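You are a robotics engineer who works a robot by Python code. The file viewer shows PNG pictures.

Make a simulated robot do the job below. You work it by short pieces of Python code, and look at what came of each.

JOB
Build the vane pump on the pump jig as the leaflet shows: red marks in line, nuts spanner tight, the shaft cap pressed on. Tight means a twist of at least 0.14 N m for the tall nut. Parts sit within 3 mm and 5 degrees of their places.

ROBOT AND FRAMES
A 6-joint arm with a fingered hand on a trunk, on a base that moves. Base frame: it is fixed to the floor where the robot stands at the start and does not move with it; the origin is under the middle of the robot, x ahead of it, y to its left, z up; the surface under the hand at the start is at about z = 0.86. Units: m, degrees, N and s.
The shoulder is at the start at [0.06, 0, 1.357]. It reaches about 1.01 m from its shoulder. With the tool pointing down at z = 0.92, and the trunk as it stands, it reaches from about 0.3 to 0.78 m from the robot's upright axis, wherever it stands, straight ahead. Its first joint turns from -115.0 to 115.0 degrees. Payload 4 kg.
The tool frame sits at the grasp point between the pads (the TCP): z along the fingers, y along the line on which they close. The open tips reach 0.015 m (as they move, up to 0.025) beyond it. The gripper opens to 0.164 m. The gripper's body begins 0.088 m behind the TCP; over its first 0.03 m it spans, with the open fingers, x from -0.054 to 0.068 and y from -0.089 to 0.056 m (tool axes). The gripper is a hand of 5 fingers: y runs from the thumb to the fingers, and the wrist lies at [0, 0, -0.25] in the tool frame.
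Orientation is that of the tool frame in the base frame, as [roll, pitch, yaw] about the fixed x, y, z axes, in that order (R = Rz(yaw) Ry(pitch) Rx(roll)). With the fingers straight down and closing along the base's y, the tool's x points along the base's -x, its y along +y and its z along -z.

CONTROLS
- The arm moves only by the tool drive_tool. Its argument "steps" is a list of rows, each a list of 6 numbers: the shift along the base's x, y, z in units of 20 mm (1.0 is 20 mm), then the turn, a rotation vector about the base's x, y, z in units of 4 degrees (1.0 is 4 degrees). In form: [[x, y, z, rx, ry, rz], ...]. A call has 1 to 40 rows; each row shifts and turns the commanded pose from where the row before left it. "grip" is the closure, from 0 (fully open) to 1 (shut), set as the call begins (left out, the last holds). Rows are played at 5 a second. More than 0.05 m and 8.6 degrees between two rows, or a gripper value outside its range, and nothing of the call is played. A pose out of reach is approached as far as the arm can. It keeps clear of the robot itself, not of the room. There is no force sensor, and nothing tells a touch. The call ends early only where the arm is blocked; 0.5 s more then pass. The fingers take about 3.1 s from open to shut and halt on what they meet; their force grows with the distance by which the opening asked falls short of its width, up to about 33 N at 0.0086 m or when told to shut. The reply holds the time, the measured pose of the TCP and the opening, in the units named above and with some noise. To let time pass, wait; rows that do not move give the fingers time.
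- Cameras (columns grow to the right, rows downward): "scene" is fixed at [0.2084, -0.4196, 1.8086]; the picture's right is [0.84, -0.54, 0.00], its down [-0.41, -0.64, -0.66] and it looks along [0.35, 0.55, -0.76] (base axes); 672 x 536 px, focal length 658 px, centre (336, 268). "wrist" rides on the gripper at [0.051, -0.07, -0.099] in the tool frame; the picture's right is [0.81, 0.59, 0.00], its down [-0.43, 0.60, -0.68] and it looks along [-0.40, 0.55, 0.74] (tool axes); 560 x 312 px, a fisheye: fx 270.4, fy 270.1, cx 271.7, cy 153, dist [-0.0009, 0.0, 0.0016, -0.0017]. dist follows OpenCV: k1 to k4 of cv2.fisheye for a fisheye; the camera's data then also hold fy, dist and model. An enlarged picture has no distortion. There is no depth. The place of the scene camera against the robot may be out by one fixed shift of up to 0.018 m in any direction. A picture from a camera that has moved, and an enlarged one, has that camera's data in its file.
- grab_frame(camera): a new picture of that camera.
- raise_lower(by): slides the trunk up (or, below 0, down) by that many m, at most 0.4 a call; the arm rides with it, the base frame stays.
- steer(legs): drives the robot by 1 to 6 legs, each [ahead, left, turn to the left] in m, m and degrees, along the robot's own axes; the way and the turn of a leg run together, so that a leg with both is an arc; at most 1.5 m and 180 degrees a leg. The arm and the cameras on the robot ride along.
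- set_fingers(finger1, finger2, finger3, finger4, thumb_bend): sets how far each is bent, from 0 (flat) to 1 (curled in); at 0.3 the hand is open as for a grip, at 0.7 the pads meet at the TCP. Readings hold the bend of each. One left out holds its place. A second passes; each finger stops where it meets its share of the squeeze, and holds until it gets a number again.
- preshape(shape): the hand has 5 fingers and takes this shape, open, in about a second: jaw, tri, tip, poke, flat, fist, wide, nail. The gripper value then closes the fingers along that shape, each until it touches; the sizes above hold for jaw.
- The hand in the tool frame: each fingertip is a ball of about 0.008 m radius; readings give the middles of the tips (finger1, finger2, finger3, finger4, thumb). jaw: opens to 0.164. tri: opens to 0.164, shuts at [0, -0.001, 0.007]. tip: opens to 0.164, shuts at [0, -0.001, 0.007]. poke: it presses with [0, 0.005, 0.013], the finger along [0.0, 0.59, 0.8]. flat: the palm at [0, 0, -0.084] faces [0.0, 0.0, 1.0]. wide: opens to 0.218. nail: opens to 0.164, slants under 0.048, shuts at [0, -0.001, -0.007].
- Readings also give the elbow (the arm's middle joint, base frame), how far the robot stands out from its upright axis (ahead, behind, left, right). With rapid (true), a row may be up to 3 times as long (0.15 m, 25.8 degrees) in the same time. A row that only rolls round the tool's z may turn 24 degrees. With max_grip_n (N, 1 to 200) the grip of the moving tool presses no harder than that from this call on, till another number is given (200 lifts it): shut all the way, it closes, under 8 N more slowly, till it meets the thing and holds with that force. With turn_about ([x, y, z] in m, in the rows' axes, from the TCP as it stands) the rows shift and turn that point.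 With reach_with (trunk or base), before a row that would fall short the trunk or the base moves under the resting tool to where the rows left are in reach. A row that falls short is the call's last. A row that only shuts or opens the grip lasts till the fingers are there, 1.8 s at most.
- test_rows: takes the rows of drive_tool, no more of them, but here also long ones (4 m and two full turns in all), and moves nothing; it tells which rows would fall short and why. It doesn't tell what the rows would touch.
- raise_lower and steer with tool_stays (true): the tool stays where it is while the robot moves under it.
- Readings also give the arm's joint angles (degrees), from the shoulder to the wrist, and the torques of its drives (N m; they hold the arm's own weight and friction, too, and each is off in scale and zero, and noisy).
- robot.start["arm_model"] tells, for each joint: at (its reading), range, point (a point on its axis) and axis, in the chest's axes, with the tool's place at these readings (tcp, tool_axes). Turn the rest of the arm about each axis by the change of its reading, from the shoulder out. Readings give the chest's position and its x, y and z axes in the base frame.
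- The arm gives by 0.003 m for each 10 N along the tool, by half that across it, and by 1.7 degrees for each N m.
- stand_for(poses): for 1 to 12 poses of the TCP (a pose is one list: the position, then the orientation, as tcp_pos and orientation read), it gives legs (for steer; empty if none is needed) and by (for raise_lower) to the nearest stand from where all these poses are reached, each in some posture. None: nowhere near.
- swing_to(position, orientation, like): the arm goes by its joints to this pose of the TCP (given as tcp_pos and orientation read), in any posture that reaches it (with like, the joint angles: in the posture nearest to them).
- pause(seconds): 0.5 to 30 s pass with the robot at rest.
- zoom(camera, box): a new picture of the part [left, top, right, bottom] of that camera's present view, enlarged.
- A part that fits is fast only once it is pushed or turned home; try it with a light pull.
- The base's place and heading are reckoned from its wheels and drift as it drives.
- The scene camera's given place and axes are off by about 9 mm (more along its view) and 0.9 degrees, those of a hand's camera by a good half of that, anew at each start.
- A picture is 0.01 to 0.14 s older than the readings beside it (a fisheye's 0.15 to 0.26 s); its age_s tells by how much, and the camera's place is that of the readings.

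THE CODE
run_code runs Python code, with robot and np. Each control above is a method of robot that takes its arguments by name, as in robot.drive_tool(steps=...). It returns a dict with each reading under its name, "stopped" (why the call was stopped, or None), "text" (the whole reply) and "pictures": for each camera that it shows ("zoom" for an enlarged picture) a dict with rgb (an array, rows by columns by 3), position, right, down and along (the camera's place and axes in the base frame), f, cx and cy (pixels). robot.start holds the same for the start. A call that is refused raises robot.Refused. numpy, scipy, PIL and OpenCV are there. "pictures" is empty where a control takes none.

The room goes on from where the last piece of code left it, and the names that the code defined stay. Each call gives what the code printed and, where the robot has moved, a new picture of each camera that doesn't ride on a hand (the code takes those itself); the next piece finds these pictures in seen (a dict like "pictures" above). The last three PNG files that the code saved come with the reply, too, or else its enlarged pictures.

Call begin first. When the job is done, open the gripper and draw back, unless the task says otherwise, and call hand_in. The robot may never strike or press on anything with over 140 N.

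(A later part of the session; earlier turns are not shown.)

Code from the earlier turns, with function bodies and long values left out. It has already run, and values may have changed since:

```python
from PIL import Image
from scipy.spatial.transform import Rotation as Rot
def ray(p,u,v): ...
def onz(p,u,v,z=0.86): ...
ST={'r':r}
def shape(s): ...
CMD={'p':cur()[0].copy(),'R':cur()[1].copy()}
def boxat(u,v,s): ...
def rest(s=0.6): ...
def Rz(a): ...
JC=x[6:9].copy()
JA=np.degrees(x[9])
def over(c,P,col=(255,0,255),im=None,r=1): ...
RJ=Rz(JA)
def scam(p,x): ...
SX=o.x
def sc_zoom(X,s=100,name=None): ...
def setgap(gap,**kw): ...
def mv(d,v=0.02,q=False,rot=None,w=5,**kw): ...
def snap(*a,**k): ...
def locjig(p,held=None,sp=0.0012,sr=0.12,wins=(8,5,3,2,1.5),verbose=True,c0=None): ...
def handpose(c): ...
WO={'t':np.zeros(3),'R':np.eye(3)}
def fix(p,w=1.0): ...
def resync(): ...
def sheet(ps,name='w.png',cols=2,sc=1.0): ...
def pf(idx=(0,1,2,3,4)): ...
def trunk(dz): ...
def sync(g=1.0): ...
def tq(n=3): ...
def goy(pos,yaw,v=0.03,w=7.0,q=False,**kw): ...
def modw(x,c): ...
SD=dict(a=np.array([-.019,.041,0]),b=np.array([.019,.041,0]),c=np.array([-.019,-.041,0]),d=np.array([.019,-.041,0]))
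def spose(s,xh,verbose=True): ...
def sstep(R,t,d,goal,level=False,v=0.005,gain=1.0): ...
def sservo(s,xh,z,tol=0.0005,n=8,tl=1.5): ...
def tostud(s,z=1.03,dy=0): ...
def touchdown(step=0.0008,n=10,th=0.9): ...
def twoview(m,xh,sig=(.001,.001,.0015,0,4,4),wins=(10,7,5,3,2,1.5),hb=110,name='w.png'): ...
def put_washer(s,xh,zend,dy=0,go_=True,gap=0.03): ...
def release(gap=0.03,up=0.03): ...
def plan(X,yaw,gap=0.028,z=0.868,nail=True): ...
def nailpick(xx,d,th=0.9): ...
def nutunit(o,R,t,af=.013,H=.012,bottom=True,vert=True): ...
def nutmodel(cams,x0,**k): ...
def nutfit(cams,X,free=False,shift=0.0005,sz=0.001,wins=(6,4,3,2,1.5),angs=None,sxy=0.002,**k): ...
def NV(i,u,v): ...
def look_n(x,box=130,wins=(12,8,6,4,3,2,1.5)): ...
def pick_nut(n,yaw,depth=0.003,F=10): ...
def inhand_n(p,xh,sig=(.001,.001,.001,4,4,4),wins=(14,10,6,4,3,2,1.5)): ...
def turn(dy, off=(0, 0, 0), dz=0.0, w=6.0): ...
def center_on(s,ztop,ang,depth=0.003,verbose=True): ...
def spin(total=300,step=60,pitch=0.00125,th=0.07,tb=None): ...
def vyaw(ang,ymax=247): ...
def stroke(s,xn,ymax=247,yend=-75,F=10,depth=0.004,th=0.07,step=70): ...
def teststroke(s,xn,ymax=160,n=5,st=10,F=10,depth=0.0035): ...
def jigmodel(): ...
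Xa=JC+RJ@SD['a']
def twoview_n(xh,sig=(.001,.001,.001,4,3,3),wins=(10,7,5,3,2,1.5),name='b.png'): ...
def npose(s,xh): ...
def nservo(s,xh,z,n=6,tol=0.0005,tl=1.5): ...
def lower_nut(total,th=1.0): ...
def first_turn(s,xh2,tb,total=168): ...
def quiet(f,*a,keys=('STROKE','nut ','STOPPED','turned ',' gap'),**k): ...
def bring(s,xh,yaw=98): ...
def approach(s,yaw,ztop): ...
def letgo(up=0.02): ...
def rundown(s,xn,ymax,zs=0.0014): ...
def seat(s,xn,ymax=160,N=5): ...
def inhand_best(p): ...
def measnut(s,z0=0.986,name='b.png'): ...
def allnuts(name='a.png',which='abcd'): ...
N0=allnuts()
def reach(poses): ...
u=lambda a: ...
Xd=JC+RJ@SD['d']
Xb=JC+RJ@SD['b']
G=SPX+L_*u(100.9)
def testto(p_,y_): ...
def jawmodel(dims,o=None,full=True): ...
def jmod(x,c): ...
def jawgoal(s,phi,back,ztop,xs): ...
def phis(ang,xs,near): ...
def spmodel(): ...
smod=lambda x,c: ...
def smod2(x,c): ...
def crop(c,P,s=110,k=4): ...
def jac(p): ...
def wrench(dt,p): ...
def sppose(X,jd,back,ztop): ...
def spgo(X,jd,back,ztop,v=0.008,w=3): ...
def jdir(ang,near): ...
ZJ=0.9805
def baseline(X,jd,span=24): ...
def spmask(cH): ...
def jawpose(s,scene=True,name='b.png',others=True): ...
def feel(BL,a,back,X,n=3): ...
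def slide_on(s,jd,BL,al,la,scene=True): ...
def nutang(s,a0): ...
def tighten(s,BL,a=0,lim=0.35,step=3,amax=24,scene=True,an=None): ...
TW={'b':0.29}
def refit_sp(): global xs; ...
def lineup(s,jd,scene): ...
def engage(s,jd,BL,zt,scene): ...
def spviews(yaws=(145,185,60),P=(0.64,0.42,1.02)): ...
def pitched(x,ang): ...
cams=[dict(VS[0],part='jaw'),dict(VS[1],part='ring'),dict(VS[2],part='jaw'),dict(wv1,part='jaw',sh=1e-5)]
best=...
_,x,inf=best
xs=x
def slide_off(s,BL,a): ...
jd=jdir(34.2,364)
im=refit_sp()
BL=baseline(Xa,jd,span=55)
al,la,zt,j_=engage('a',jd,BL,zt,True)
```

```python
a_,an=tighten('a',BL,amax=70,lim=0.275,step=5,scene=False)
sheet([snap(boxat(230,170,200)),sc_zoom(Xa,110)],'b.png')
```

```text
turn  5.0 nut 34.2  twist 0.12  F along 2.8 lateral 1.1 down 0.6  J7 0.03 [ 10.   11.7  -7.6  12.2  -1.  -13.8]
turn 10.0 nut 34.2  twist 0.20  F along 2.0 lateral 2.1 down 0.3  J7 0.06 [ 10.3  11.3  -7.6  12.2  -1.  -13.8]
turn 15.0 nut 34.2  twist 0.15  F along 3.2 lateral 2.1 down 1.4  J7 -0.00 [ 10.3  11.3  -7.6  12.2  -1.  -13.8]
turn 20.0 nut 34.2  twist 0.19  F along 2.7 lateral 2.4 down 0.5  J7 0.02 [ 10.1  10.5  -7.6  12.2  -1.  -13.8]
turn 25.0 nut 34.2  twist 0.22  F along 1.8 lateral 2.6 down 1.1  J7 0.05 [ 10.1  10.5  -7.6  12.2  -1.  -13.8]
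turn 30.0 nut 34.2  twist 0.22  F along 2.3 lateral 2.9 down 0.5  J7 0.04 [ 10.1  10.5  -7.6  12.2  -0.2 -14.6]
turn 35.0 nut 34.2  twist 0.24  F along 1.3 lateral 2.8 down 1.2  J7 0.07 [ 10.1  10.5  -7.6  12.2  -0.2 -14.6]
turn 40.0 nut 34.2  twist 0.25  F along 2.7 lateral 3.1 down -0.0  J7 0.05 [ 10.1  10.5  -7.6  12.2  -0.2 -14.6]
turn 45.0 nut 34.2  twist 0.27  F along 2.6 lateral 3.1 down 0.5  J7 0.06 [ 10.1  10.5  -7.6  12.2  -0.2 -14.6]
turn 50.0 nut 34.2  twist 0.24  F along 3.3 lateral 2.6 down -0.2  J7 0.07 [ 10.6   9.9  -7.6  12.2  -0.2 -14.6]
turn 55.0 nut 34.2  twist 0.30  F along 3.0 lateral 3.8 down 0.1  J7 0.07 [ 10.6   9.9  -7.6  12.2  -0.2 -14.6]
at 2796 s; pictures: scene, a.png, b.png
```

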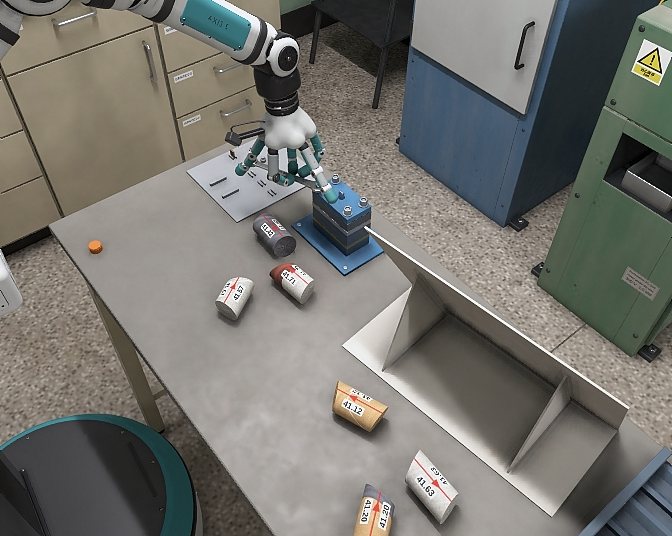

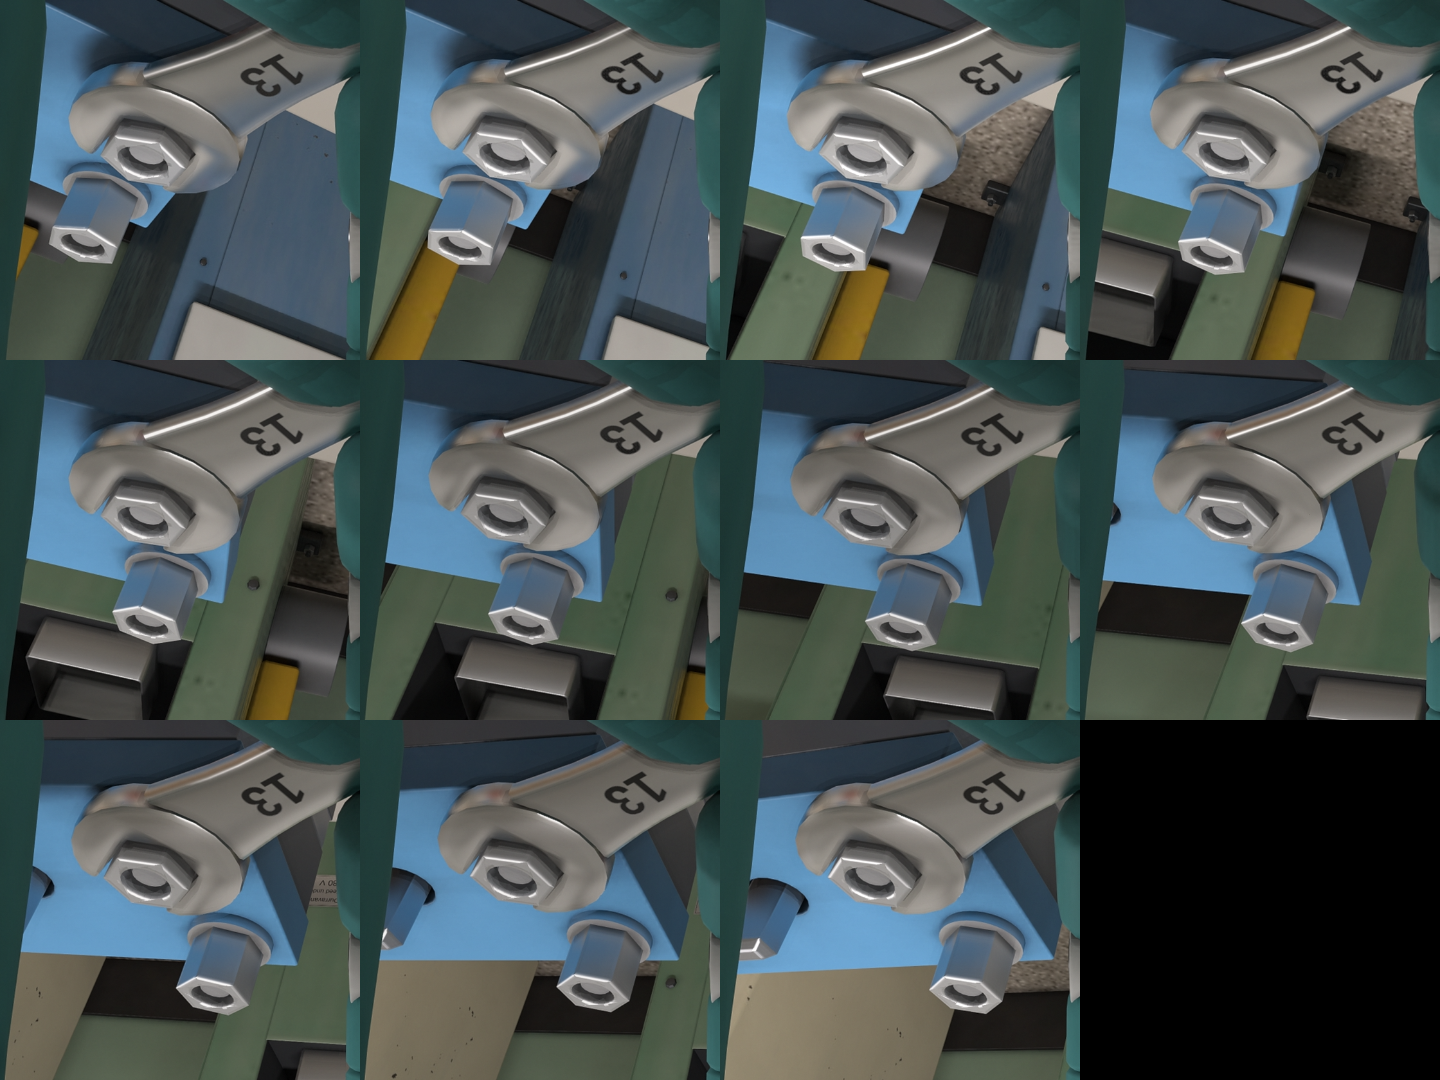

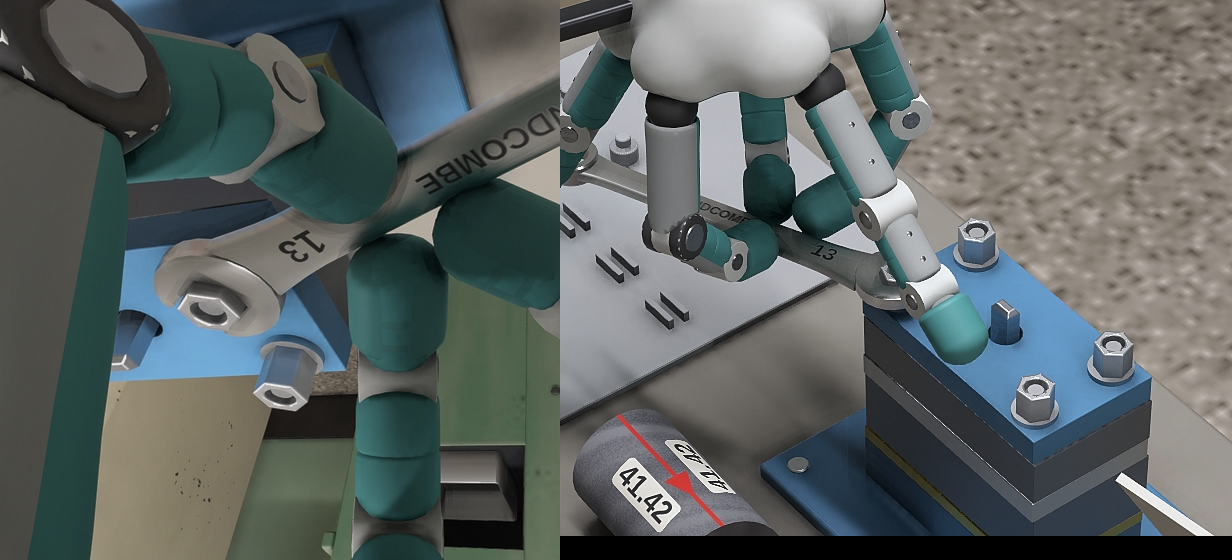

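```python
aa=slide_off('a',BL,a_); TW['a']=0.29; im=refit_sp()
def testsp(X,jd,back,zt):
    p_,R_=sppose(X,jd,back,zt); d=p_-CMD['p']; rr=np.degrees(Rot.from_matrix(R_@CMD['R'].T).as_rotvec())
    r=robot.test_rows(steps=[[*map(float,d/0.02),*map(float,rr/4)]]); print(jd,back,np.round(p_,3),r['text'][:200].split('\n')[0])
jd=jdir(52.4,262); print(jd)
for j,b in [(jd,0.022),(jd,0),(jd-30,0),(jd-45,0),(jd-45,0.016),(jd-55,0),(jd-55,0.016)]: testsp(Xd,j,b,ZJ)
sync(1.0); spgo(Xb,jd,0.02,1.022,v=0.012,w=4); N1=allnuts('a.png'); sheet([im],'b.png')
```

```text
ease to 53.5 twist 0.12
 ease to 52.0 twist 0.05
 ease to 50.5 twist 0.02
 back [-0.19  0.24 -0.04  0.01  0.01 -0.01]
 back [-0.68 -0.42  0.53  0.01  0.01 -0.01]
 back [-0.05 -0.02  0.56  0.02  0.01 -0.01]
 back [-0.14  0.16  0.44 -0.01  0.01 -0.03]
bend [0.12, 0.72, 0.72, 0.09, 0.61] [104.6 -34.   -3.6] [11.  11.2 -7. ] [-7.6 12.2 -6.5] [-108.1  -35.2   -7.2] [ -0.5 -13.9  -8.6]
jaw in hand [ -0.42 -52.61  -1.76] [-73.2   3.3   7.7] n 56 inl 0.73
262.4
262.4 0.022 [0.773 0.344 0.975] every row is in reach
262.4 0 [0.77  0.323 0.975] every row is in reach
232.39999999999998 0 [0.791 0.305 0.975] would fall short: row 1 (row 1: joint 5 at its end (1 is at the shoulder); short by 0.011 m and 5.0 degrees; no clear posture reaches the last pose from here; it does with the base 0.1 m ahead and 0.0
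217.39999999999998 0 [0.797 0.293 0.975] would fall short: row 1 (row 1: joint 5 at its end (1 is at the shoulder); short by 0.025 m and 13.0 degrees; no clear posture reaches the last pose from here; it does with the base 0.1 m ahead and 0.
217.39999999999998 0.016 [0.81  0.303 0.975] would fall short: row 1 (row 1: joint 5 at its end (1 is at the shoulder); short by 0.035 m and 18.0 degrees; no clear posture reaches the last pose from here; it does with the base 0.1 m ahead and 0.
207.39999999999998 0 [0.8   0.284 0.975] would fall short: row 1 (row 1: joint 5 at its end (1 is at the shoulder); short by 0.033 m and 19.0 degrees; no clear posture reaches the last pose from here; it does with the base 0.1 m ahead and 0.
207.39999999999998 0.016 [0.814 0.292 0.975] would fall short: row 1 (row 1: joint 5 at its end (1 is at the shoulder); short by 0.045 m and 25.0 degrees; no clear posture reaches the last pose from here; it does with the base 0.1 m ahead and 0.
nut a [-0.15  0.12  1.63] ang 46.2 n 73 inl 0.81
nut b [-0.13  0.08  1.66] ang 45.4 n 85 inl 0.76
nut c [ 0.13 -0.04  1.95] ang 10.5 n 78 inl 0.59
nut d [ 0.08 -0.02  1.77] ang 49.9 n 83 inl 0.63
at 2816 s; pictures: scene, a.png, b.png
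```

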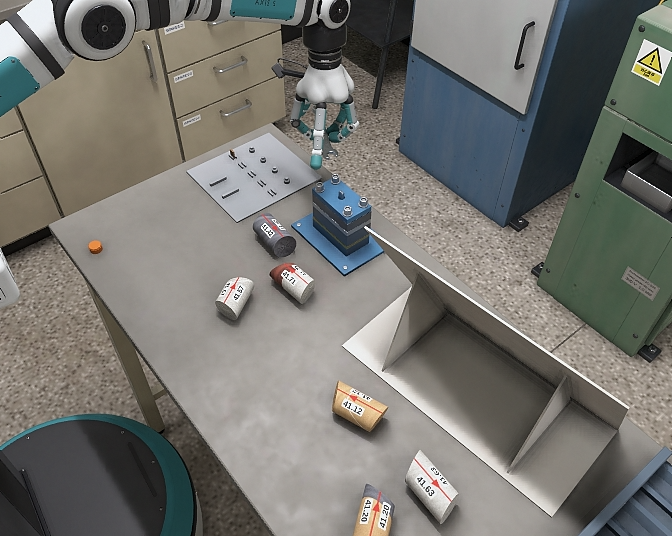

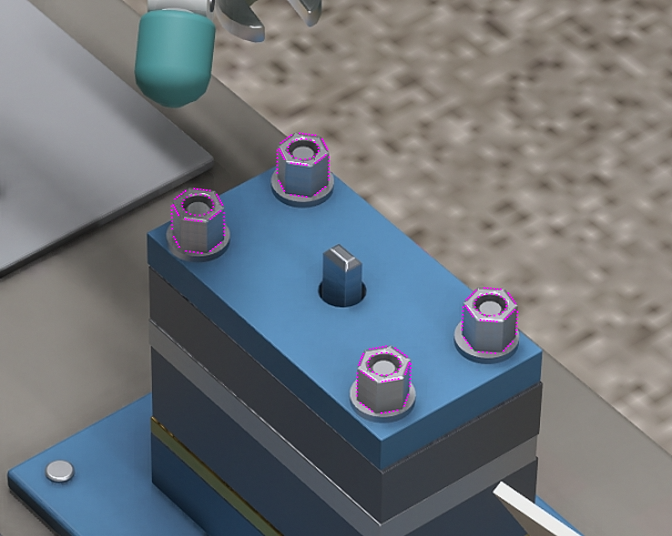

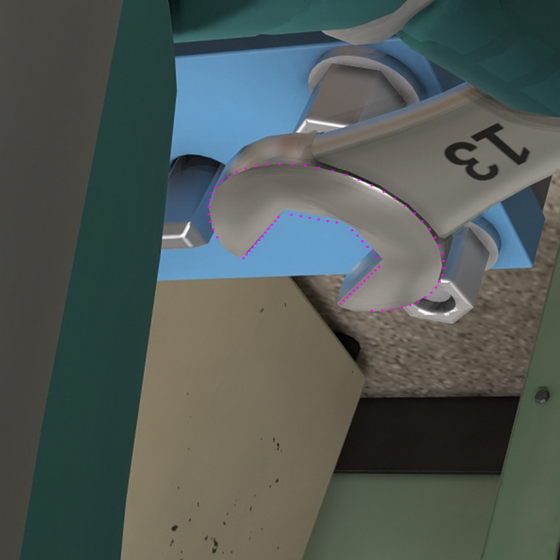

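```python
print(WO)
s=scam(seen['scene'],SX)
for px in [(18,290),(8,262),(20,305),(0,315)]:
    o,d_=ray(s,*px); print(px,[ (o+d_*(yy-o[1])/d_[1]).round(3) for yy in (0.25,0.32,0.40)])
for px in [(50,228),(150,378),(275,535)]: print('edge',onz(s,*px,0.86).round(3))
Image.fromarray(robot.zoom(camera='scene',box=[0,200,300,536])['pictures']['zoom']['rgb']).save('a.png')
```

```text
{'t': array([-0.0002, -0.0011,  0.    ]), 'R': array([[ 1.   ,  0.002,  0.   ],
       [-0.002,  1.   ,  0.   ],
       [ 0.   ,  0.   ,  1.   ]])}
(18, 290) [array([0.169, 0.25 , 1.142]), array([0.165, 0.32 , 1.072]), array([0.161, 0.4  , 0.992])]
(8, 262) [array([0.175, 0.25 , 1.193]), array([0.172, 0.32 , 1.129]), array([0.168, 0.4  , 1.055])]
(20, 305) [array([0.162, 0.25 , 1.115]), array([0.158, 0.32 , 1.042]), array([0.152, 0.4  , 0.959])]
(0, 315) [array([0.135, 0.25 , 1.113]), array([0.128, 0.32 , 1.04 ]), array([0.119, 0.4  , 0.957])]
edge [0.254 0.658 0.86 ]
edge [0.28  0.223 0.86 ]
edge [ 0.323 -0.113  0.86 ]
at 2816 s; pictures: a.png
```

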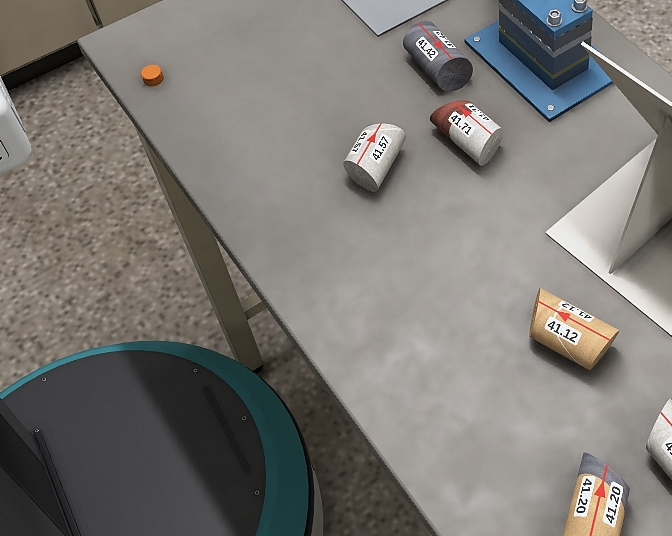

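```python
N0['a']=N1['a']
mv([0,0,0.025],v=0.012,q=True)
r=robot.steer(legs=[[0.07,-0.07,0]],tool_stays=True); ST['r']=r; print(r['text'][:700]); rest(); resync()
def register(yaws=(JA+90,JA+130),z=1.04,sp=0.004,sr=0.4):
    D=[]
    for yaw in yaws:
        goy([JC[0],JC[1],z],yaw,q=True,v=0.012,w=4); rest(); p=snap(boxat(272,115,240)); c0=fix(p)
        c=locjig(p,sp=sp,sr=sr,wins=(16,12,8,5,3,2,1.5)); (R0,p0),(R1,p1)=handpose(c0),handpose(c)
        D.append(np.r_[p1-p0,np.degrees(Rot.from_matrix(R1@R0.T).as_rotvec()[2])])
    return np.array(D),c
D,c=register(z=1.045); print((D*[1000,1000,1000,1]).round(2))
sheet([over(c,c['vis'],r=0.6)],'b.png')
```

```text
time: 2819.1
tcp_pos: [0.767, 0.4283, 1.0419]
orientation: [-179.2, 8.8, 66.0]
finger_gap: 0.0918
shape: fingers
bend: [0.12, 0.72, 0.72, 0.09, 0.61]
fingertips: [[0.1046, -0.034, -0.0036], [0.011, 0.0112, -0.007], [-0.0076, 0.0122, -0.0065], [-0.1081, -0.0352, -0.0072], [-0.0005, -0.0139, -0.0086]]
joint angles: [-10.8, 49.0, 0.0, 70.1, -7.3, 66.6, 38.3]
joint torques: [0.69, -23.68, 0.45, -10.63, 0.31, 0.16, 0.19]
elbow: [0.4165, 0.3903, 1.4539]
trunk travel left (down, up): [-0.78, 0.21]
robot x, y, heading: [0.073, 0.3374, 0.2]
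stands out: [0.769, 0.352, 0.313, 0.313]
chest position: [0.0735, 0.3352, 1.2517]
chest axes: [[1.0, 0.0028, -0.0025], [-0.0028, 1.0, -0.0011], [0.0025, 0.0011, 1
jig d(mm) [0.24 1.6  0.47] deg [-0.11  0.08 -0.11] n 81/126 med 0.18 inl 0.73 sd [0.13 0.11 0.11]
jig d(mm) [-0.5   1.2  -0.71] deg [-0.04 -0.57  0.02] n 52/106 med 0.14 inl 1.00 sd [0.24 0.08 0.18]
[[ 0.24  1.6   0.47 -0.11]
 [-0.5   1.2  -0.71  0.02]]
at 2826 s; pictures: scene, b.png
```

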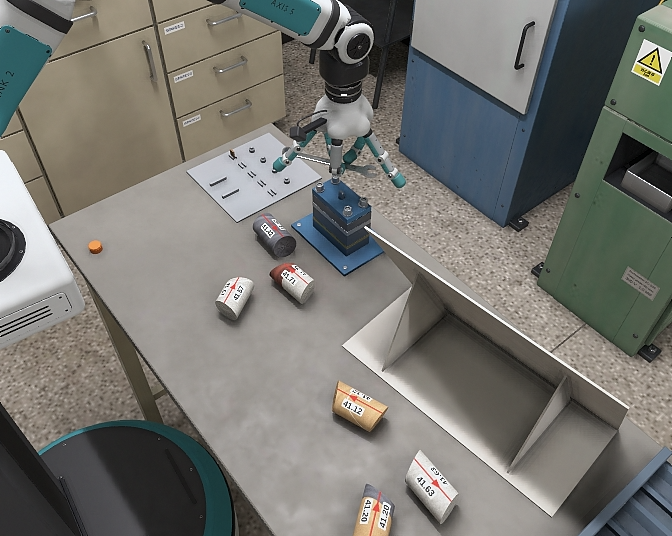

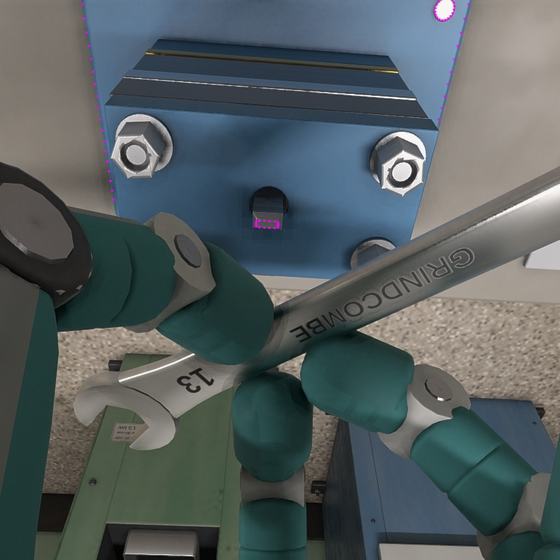

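```python
ZJ=0.9822
sync(1.0); spgo(Xd,jd,0,1.03,v=0.012,w=4); im=refit_sp()
for j,b in [(jd,0.022),(jd-30,0),(jd-55,0),(jd-55,0.016)]: testsp(Xd,j,b,ZJ)
BL=baseline(Xd,jd,span=50); mv(0.006*u(jd),v=0.005,q=True)
al,la,zt,j_=lineup('d',jd,True)
sheet([im,sc_zoom(Xd,110)],'a.png')
```

```text
jaw in hand [ -0.71 -52.    -1.72] [-72.9   4.4   7.6] n 67 inl 0.42
262.4 0.022 [0.773 0.344 0.976] every row is in reach
232.39999999999998 0 [0.791 0.305 0.976] every row is in reach
207.39999999999998 0 [0.8   0.284 0.976] every row is in reach
207.39999999999998 0.016 [0.814 0.292 0.976] every row is in reach
[  0.46 -23.86   0.4   -9.63   0.23   0.06   0.23] [  0.46 -25.85   0.41 -10.23   0.35   0.13   0.22] [  0.54 -24.2    0.51  -9.76   0.22   0.08   0.21]
jaw: along -13.90 lateral -2.11 ztop 1.0012 dir 262.0 tilt [-0.1  0.1] corr [-0.9 -0.1 -0.4] n 79 inl 0.76
jaw: along -15.69 lateral 0.66 ztop 1.0011 dir 261.8 tilt [-0.   0.1] corr [ 0.3 -0.5  0.2] n 78 inl 0.72
at 2852 s; pictures: scene, b.png, a.png
```

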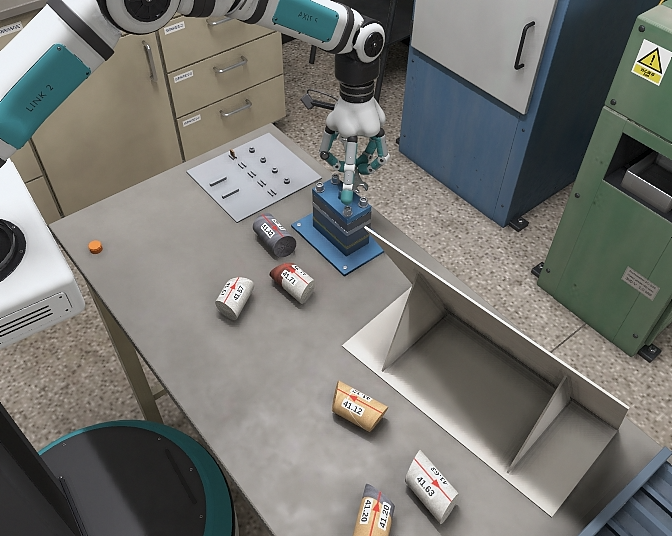

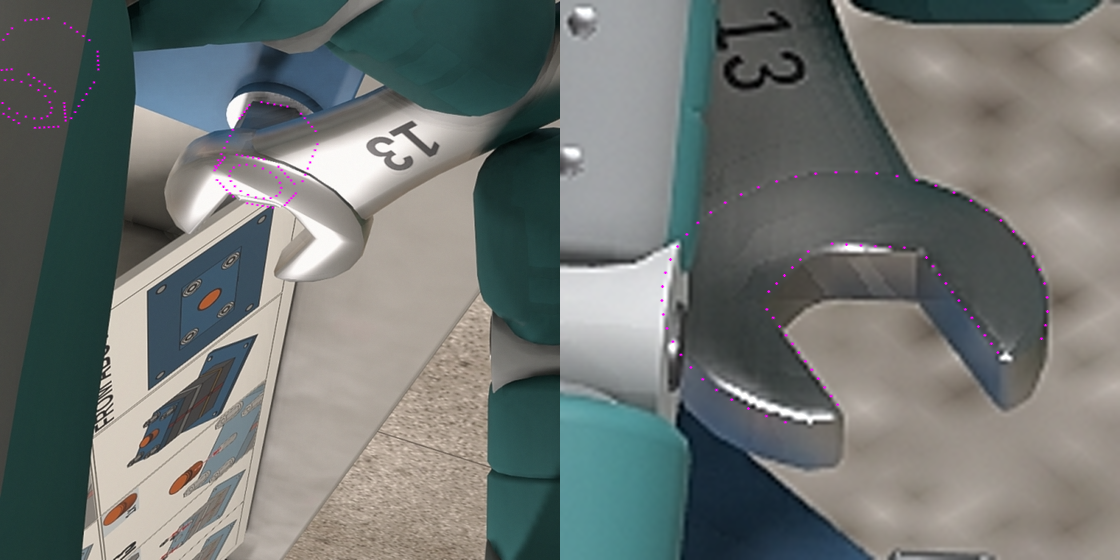

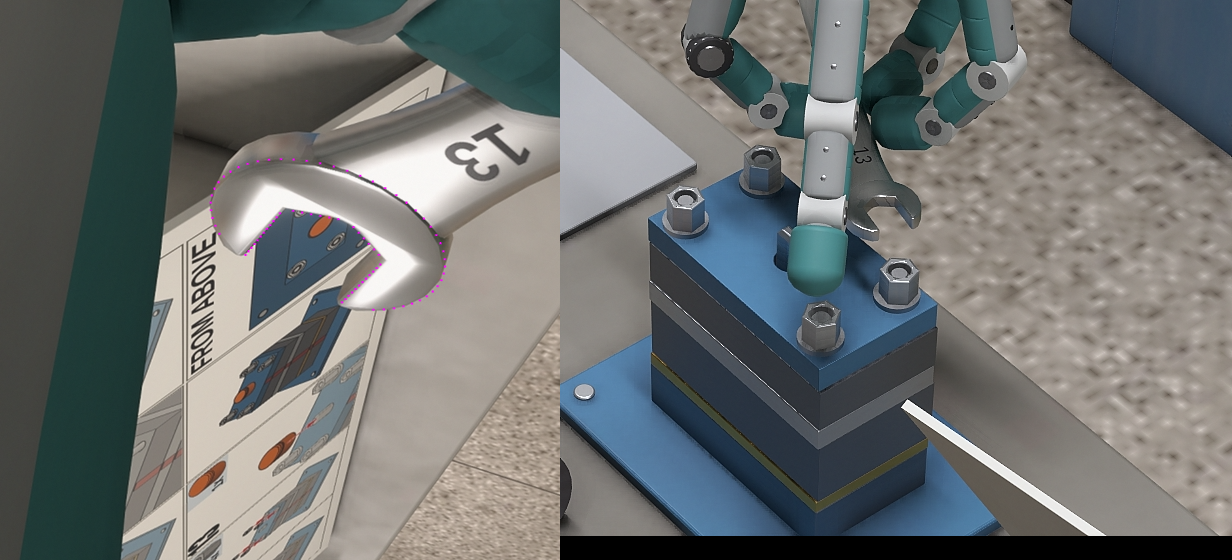

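```python
res=engage('d',jd,BL,zt,True); print(res)
```

```text
[-0.12  0.07 -0.7  -0.02  0.02  0.  ] [-0.05  0.64 -0.05  0.14  0.06  0.02  0.  ]
bend [0.12, 0.72, 0.72, 0.09, 0.61] [104.6 -34.   -3.6] [11.  11.2 -7. ] [-7.6 12.2 -6.5] [-108.1  -35.2   -7.2] [ -0.5 -13.9  -8.6]
jaw: along -15.99 lateral 0.62 ztop 0.9831 dir 262.8 tilt [0.1 0.3] corr [-1.  -0.3  0.3] n 127 inl 0.62
  back 13.0  F along 0.2 lateral -0.6 down 0.8  Mz 0.01
  back 10.0  F along -0.0 lateral -0.0 down -0.1  Mz 0.00
  back 7.0  F along 0.1 lateral 0.1 down -0.2  Mz 0.01
  back 4.0  F along -0.3 lateral 0.2 down -0.4  Mz -0.01
  back 1.0  F along 0.9 lateral -0.2 down -0.1  Mz -0.00
  back 0.0  F along 3.1 lateral -0.1 down 0.2  Mz -0.00
jaw: along -0.94 lateral 0.24 ztop 0.9827 dir 262.1 tilt [0.1 0.2] corr [ 0.4 -0.5 -1.3] n 102 inl 0.69
(np.float64(-0.0009399155472459672), np.float64(0.0002394308955968689), np.float64(0.9826998795936615), np.float64(262.09633260673246))
at 2865 s; pictures: scene, a.png, b.png
```

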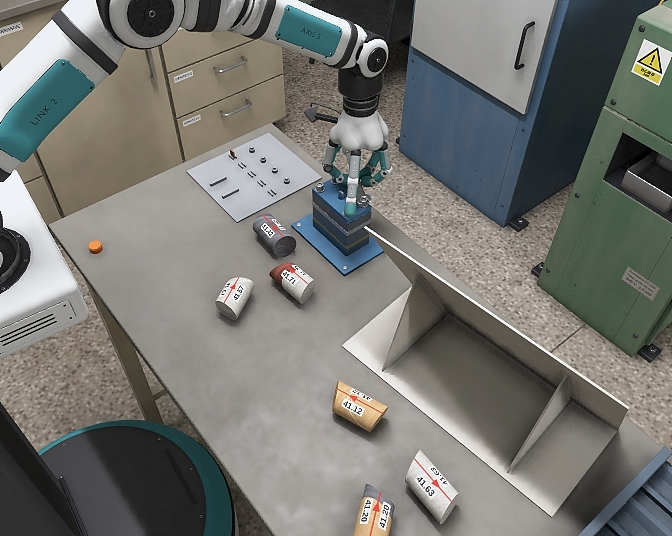

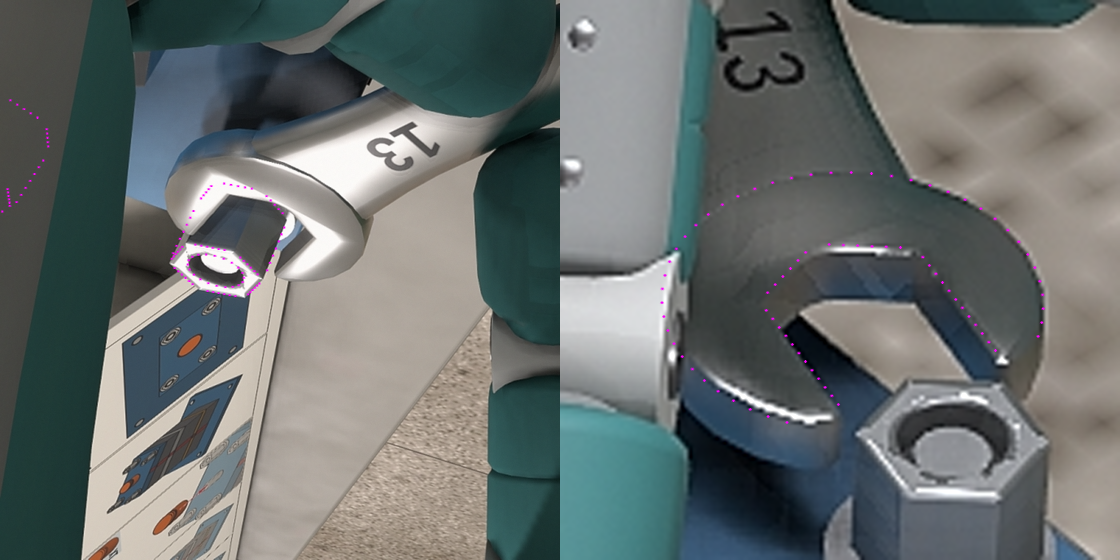

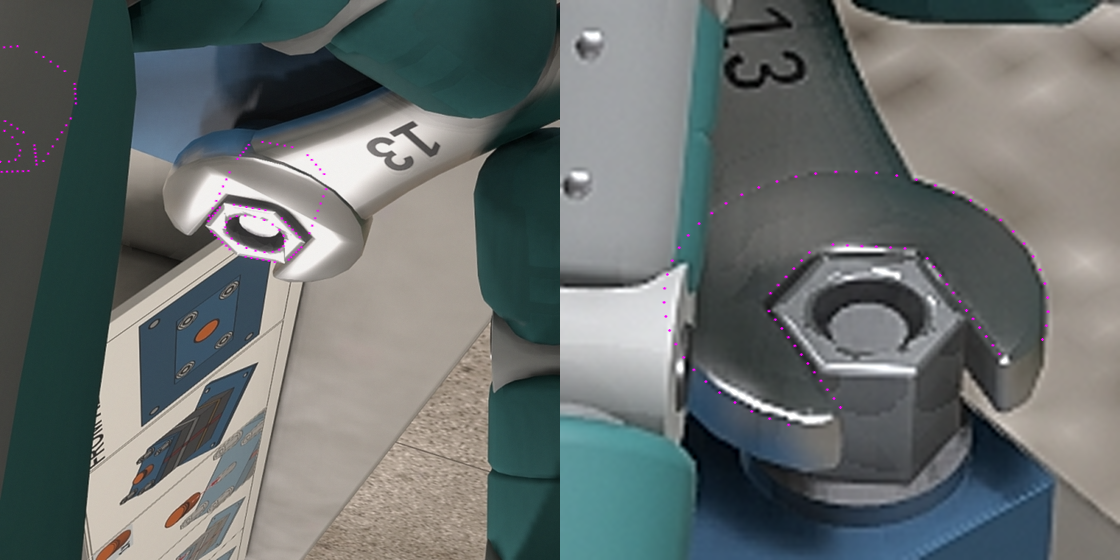

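```python
a_,an=tighten('d',BL,amax=60,lim=0.28,step=5,scene=True)
sheet([snap(boxat(230,170,200)),sc_zoom(Xd,110)],'b.png')
```

```text
turn  5.0 nut 47.3  twist 0.23  F along 4.6 lateral 2.9 down -0.3  J7 0.00 [ 11.2   9.8  -7.5  12.7  -0.5 -13.9]
turn 10.0 nut 39.9  twist 0.19  F along 3.2 lateral 1.9 down 0.4  J7 0.04 [ 11.2   9.8  -7.5  12.7  -0.3 -15.4]
turn 15.0 nut 41.1  twist 0.25  F along 2.3 lateral 3.2 down 0.1  J7 0.04 [ 11.2   9.8  -7.5  12.7  -0.3 -15.4]
turn 20.0 nut 36.7  twist 0.24  F along 3.0 lateral 3.0 down -0.4  J7 0.03 [ 11.2   9.8  -7.5  12.7  -0.3 -15.4]
turn 25.0 nut 30.9  twist 0.28  F along 3.0 lateral 3.5 down 0.0  J7 0.05 [ 11.2   9.8  -7.5  12.7  -0.3 -15.4]
turn 30.0 nut 26.8  twist 0.29  F along 5.2 lateral 3.1 down -0.6  J7 0.04 [ 11.2   9.8  -7.5  12.7  -0.3 -15.4]
at 2881 s; pictures: scene, a.png, b.png
```

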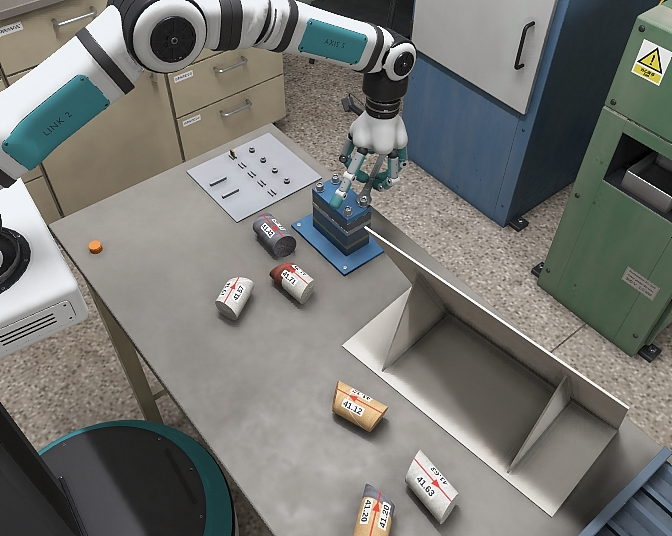

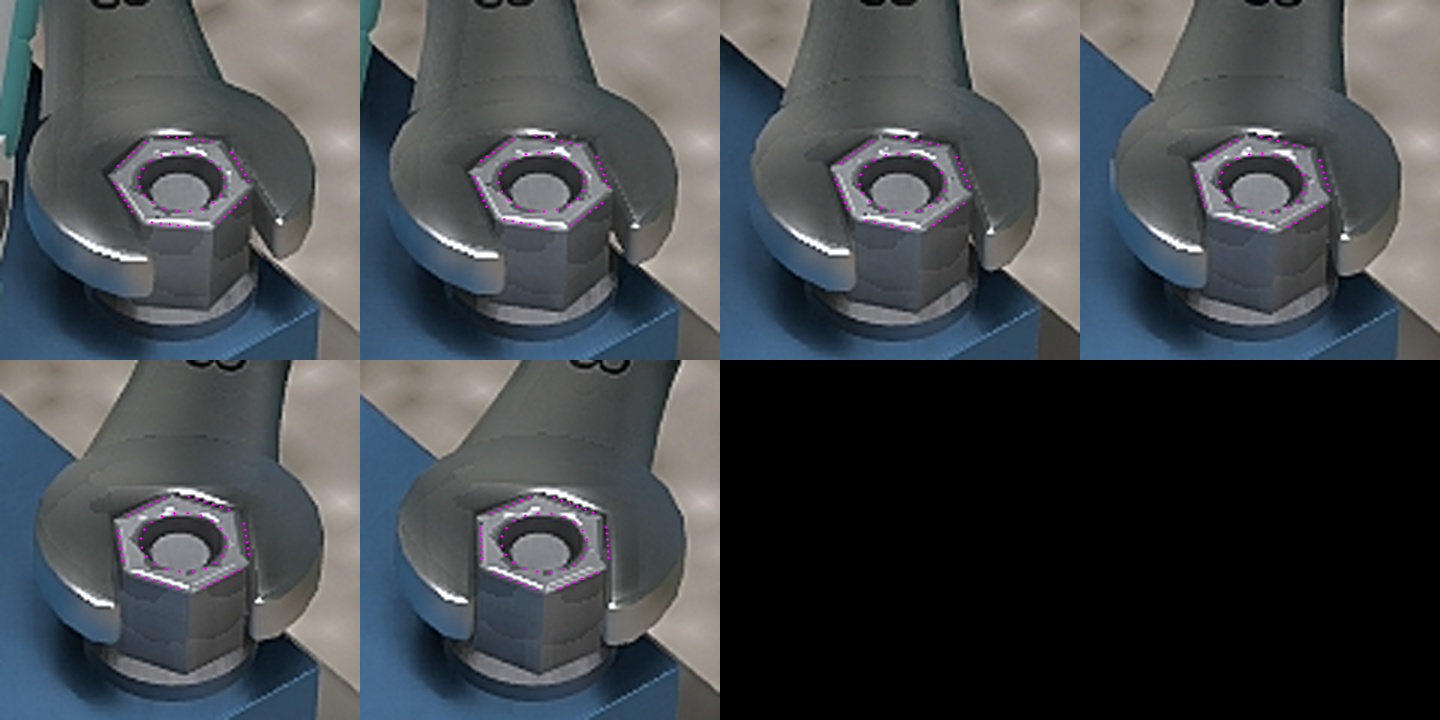

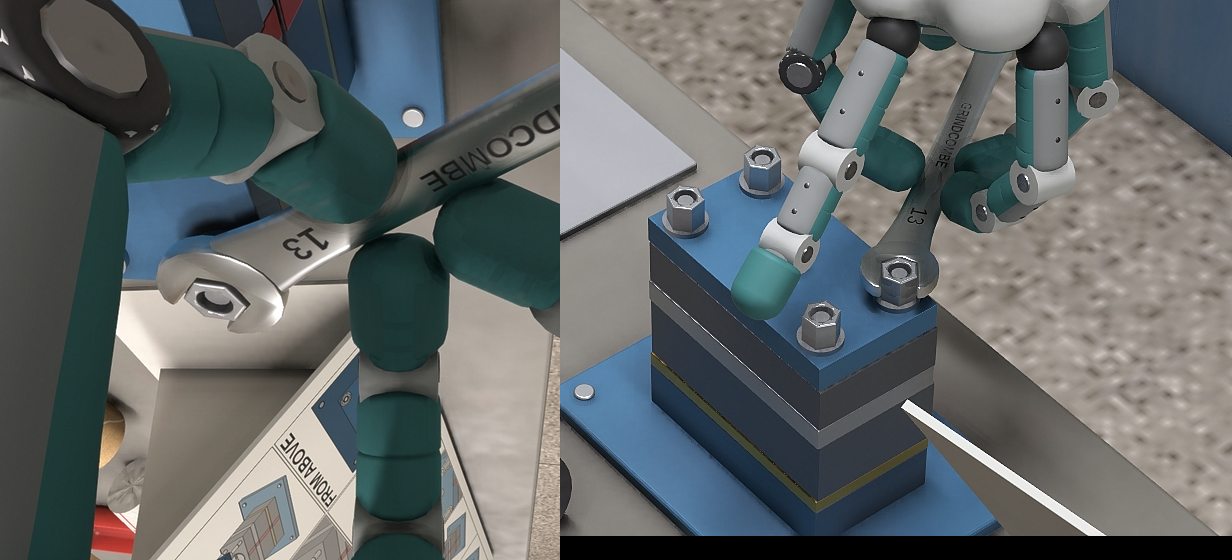

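```python
a_,an=tighten('d',BL,a=a_,amax=40,lim=0.36,step=5,scene=True,an=an)
aa=slide_off('d',BL,a_); TW['d']=0.3
mv([0,0,0.03],v=0.012,q=True); im=refit_sp()
sync(1.0); spgo(np.array([0.66,0.42,0]),295,0,1.04,v=0.015,w=4)
N2=allnuts('b.png')
```

```text
turn 35.0 nut 19.8  twist 0.30  F along 4.0 lateral 3.6 down 0.1  J7 0.05 [ 11.2   9.8  -7.5  12.7  -0.4 -14.6]
turn 40.0 nut 17.0  twist 0.30  F along 4.3 lateral 3.8 down -0.2  J7 0.04 [ 11.2   9.8  -7.5  12.7  -0.4 -14.6]
 ease to 38.5 twist 0.18
 ease to 37.0 twist 0.07
 ease to 35.5 twist 0.02
 back [ 0.7   0.33  0.51  0.05 -0.03 -0.05]
 back [ 0.83  0.46  0.3  -0.03 -0.01 -0.02]
 back [ 0.04 -0.04  0.26  0.04 -0.   -0.04]
 back [ 0.26 -0.05  0.47  0.05 -0.02 -0.03]
bend [0.12, 0.72, 0.72, 0.09, 0.61] [104.6 -34.   -3.6] [11.1 10.6 -7.3] [-8.9 11.6 -7.1] [-108.1  -35.2   -7.2] [  0.6 -14.   -7.9]
jaw in hand [ -1.64 -50.79  -1.78] [-74.1   2.1   8.1] n 46 inl 0.78
nut a [-0.1   0.09  1.77] ang 45.2 n 83 inl 0.69
nut b [-0.06  0.07  1.63] ang 43.1 n 82 inl 0.68
nut c [ 0.13 -0.05  1.98] ang 10.4 n 78 inl 0.69
nut d [ 0.22 -0.13  1.64] ang 16.6 n 74 inl 0.57
at 2908 s; pictures: scene, a.png, b.png
```

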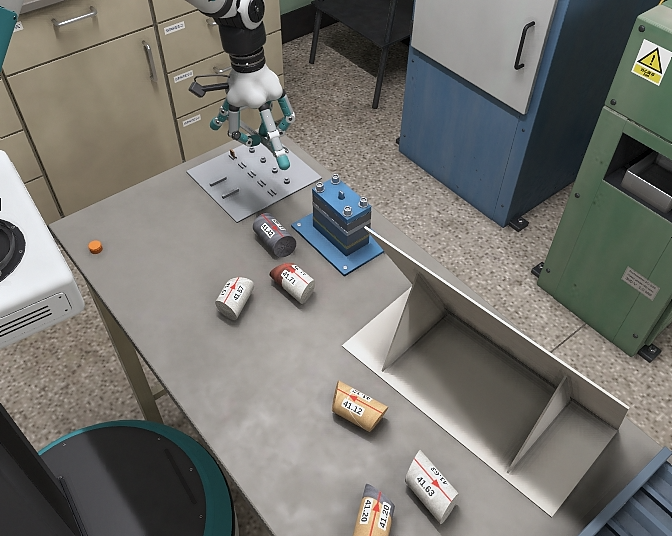

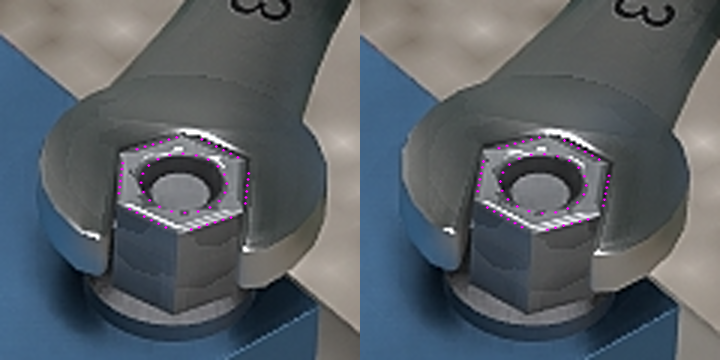

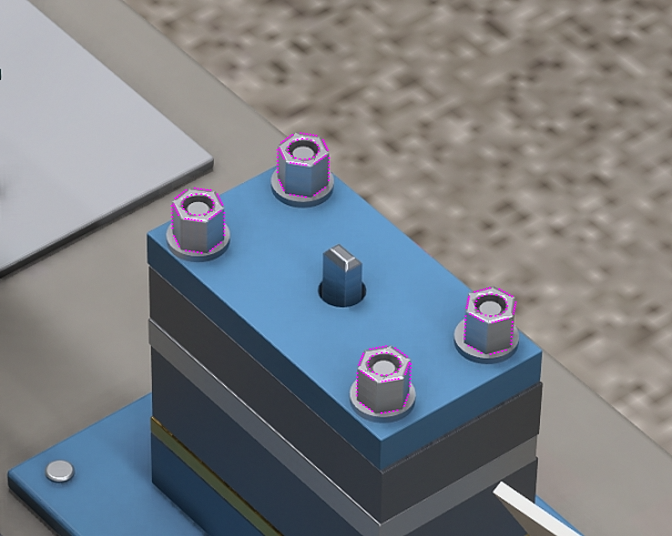

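```python
r=robot.steer(legs=[[-0.07,0.067,0]],tool_stays=True); ST['r']=r; rest(); resync(); print(r['robot x, y, heading'],r['stopped'])
yaw=294.7-xs[3]+90-360; RH=Rz(yaw-90); Pd=np.array([0.3829,0.3497,0])-RH@xs[:3]; print(yaw,Pd)
goy([Pd[0],Pd[1],1.0],yaw,v=0.015,w=4,q=True); goy([Pd[0],Pd[1],0.90],yaw,v=0.012,q=True); goy([Pd[0],Pd[1],0.876],yaw,v=0.005,q=True); rest()
tb=tq(3); ST['dz']=0
for i in range(12):
    zc=ST['r']['tcp_pos'][2]; st=0.002 if zc>0.8655 else 0.001
    trunk(-st); ST['dz']+=st; t1=tq(2); print(ST['r']['tcp_pos'],(t1-tb).round(2))
    if t1[1]-tb[1]>1.3 or ST['r']['tcp_pos'][2]<0.8622: break
pf(); sheet([snap(boxat(272,150,300)),sc_zoom(G,130)],'b.png')
```

```text
[-0.0019, 0.4027, 0.2] None
98.81430796107719 [0.3767 0.4001 0.0018]
[0.3762, 0.4025, 0.8748] [-0.01 -0.2  -0.01 -0.06 -0.02  0.09  0.05]
[0.3766, 0.4032, 0.8733] [ 0.1   0.22  0.24 -0.1  -0.01  0.09  0.03]
[0.3763, 0.4023, 0.8709] [-0.03  0.26 -0.09 -0.16 -0.04  0.09  0.01]
[0.3766, 0.4027, 0.8692] [-0.05  0.05  0.07  0.2  -0.04  0.05  0.03]
[0.376, 0.4007, 0.8658] [0.17 0.22 0.01 0.04 0.02 0.02 0.  ]
[0.375, 0.4013, 0.8655] [ 0.17 -0.1   0.03 -0.07  0.02  0.05 -0.01]
[0.3744, 0.4027, 0.8642] [ 0.13  0.27 -0.03  0.12 -0.02  0.12  0.01]
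[0.3748, 0.4026, 0.8636] [ 0.06  0.24 -0.21 -0.1   0.   -0.07  0.03]
[0.3763, 0.4018, 0.8619] [-0.15  0.61  0.01  0.   -0.06 -0.14  0.04]
bend [0.1, 0.72, 0.72, 0.09, 0.61] [107.1 -34.6  -4.4] [11.1 10.6 -7.3] [-8.9 11.1 -6.6] [-108.1  -35.2   -7.2] [  0.2 -13.1  -9.2]
at 2936 s; pictures: scene, b.png
```

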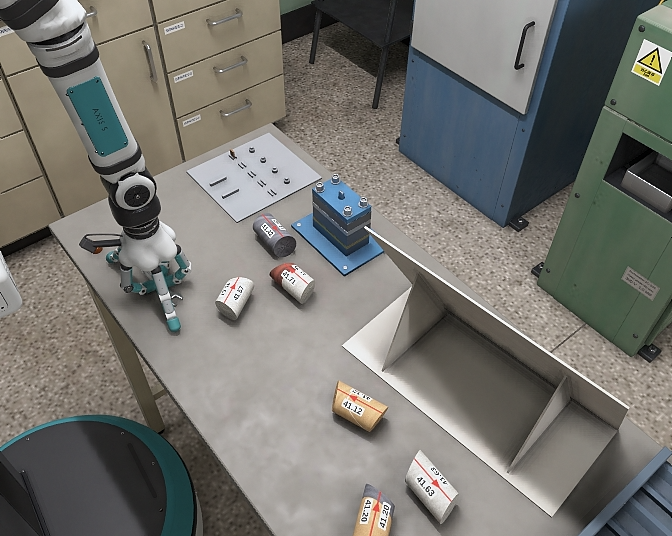

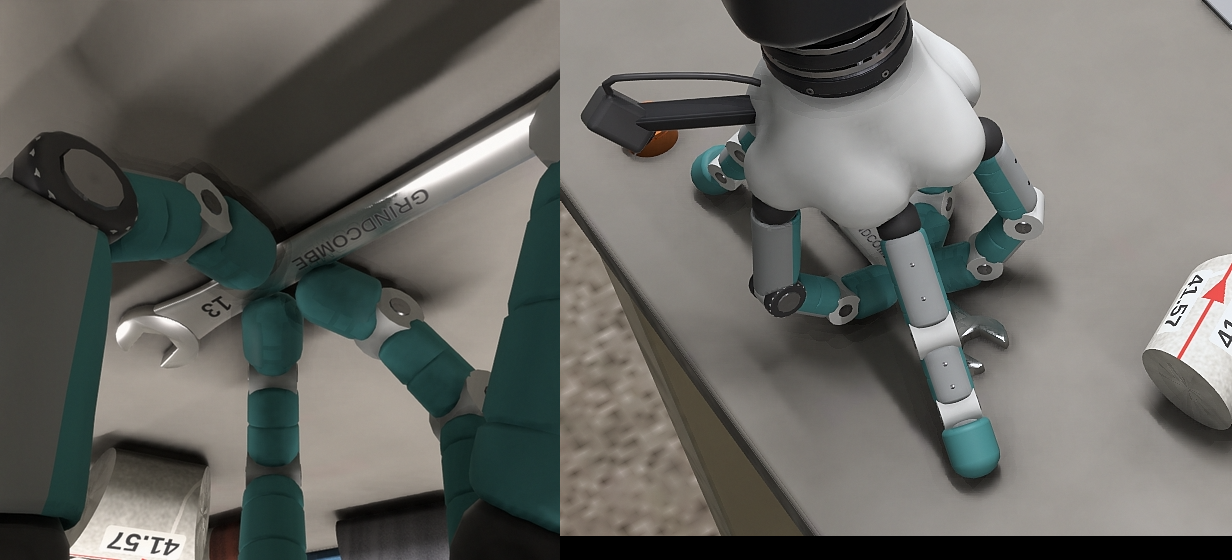

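```python
r=setgap(0.026); rest(); print(r['shape'],r['finger_gap'],(tq(1)-tb).round(2)); pf()
trunk(ST['dz']); ST['dz']=0; mv([0,0,0.05],v=0.012,q=True); rest(); pf()
shape('tri'); setgap(0.06)
goy([0.325,0.54,0.94],60,q=True); rest(); cA=fix(snap(boxat(272,110,140)))
goy([0.33,0.55,0.94],140,q=True); rest(); cB=fix(snap(boxat(272,110,140)))
sheet([cA,cB,sc_zoom(G,130)],'b.png',cols=3)
```

```text
nail 0.025 [ 0.01 -0.14  0.12 -0.02 -0.01  0.1   0.03]
bend [0.0, 0.7, 0.7, 0.0, 0.58] [112.3 -37.7 -10.6] [11.5 17.  -7.2] [-13.5  17.1  -7.2] [-112.8  -36.6  -10.9] [ -0.3 -19.1  -7.9]
bend [0.0, 0.7, 0.7, 0.0, 0.58] [112.3 -37.7 -10.6] [11.5 17.  -7.2] [-13.5  17.1  -7.2] [-112.8  -36.6  -10.9] [ -0.3 -19.1  -7.9]
at 2950 s; pictures: scene, b.png
```

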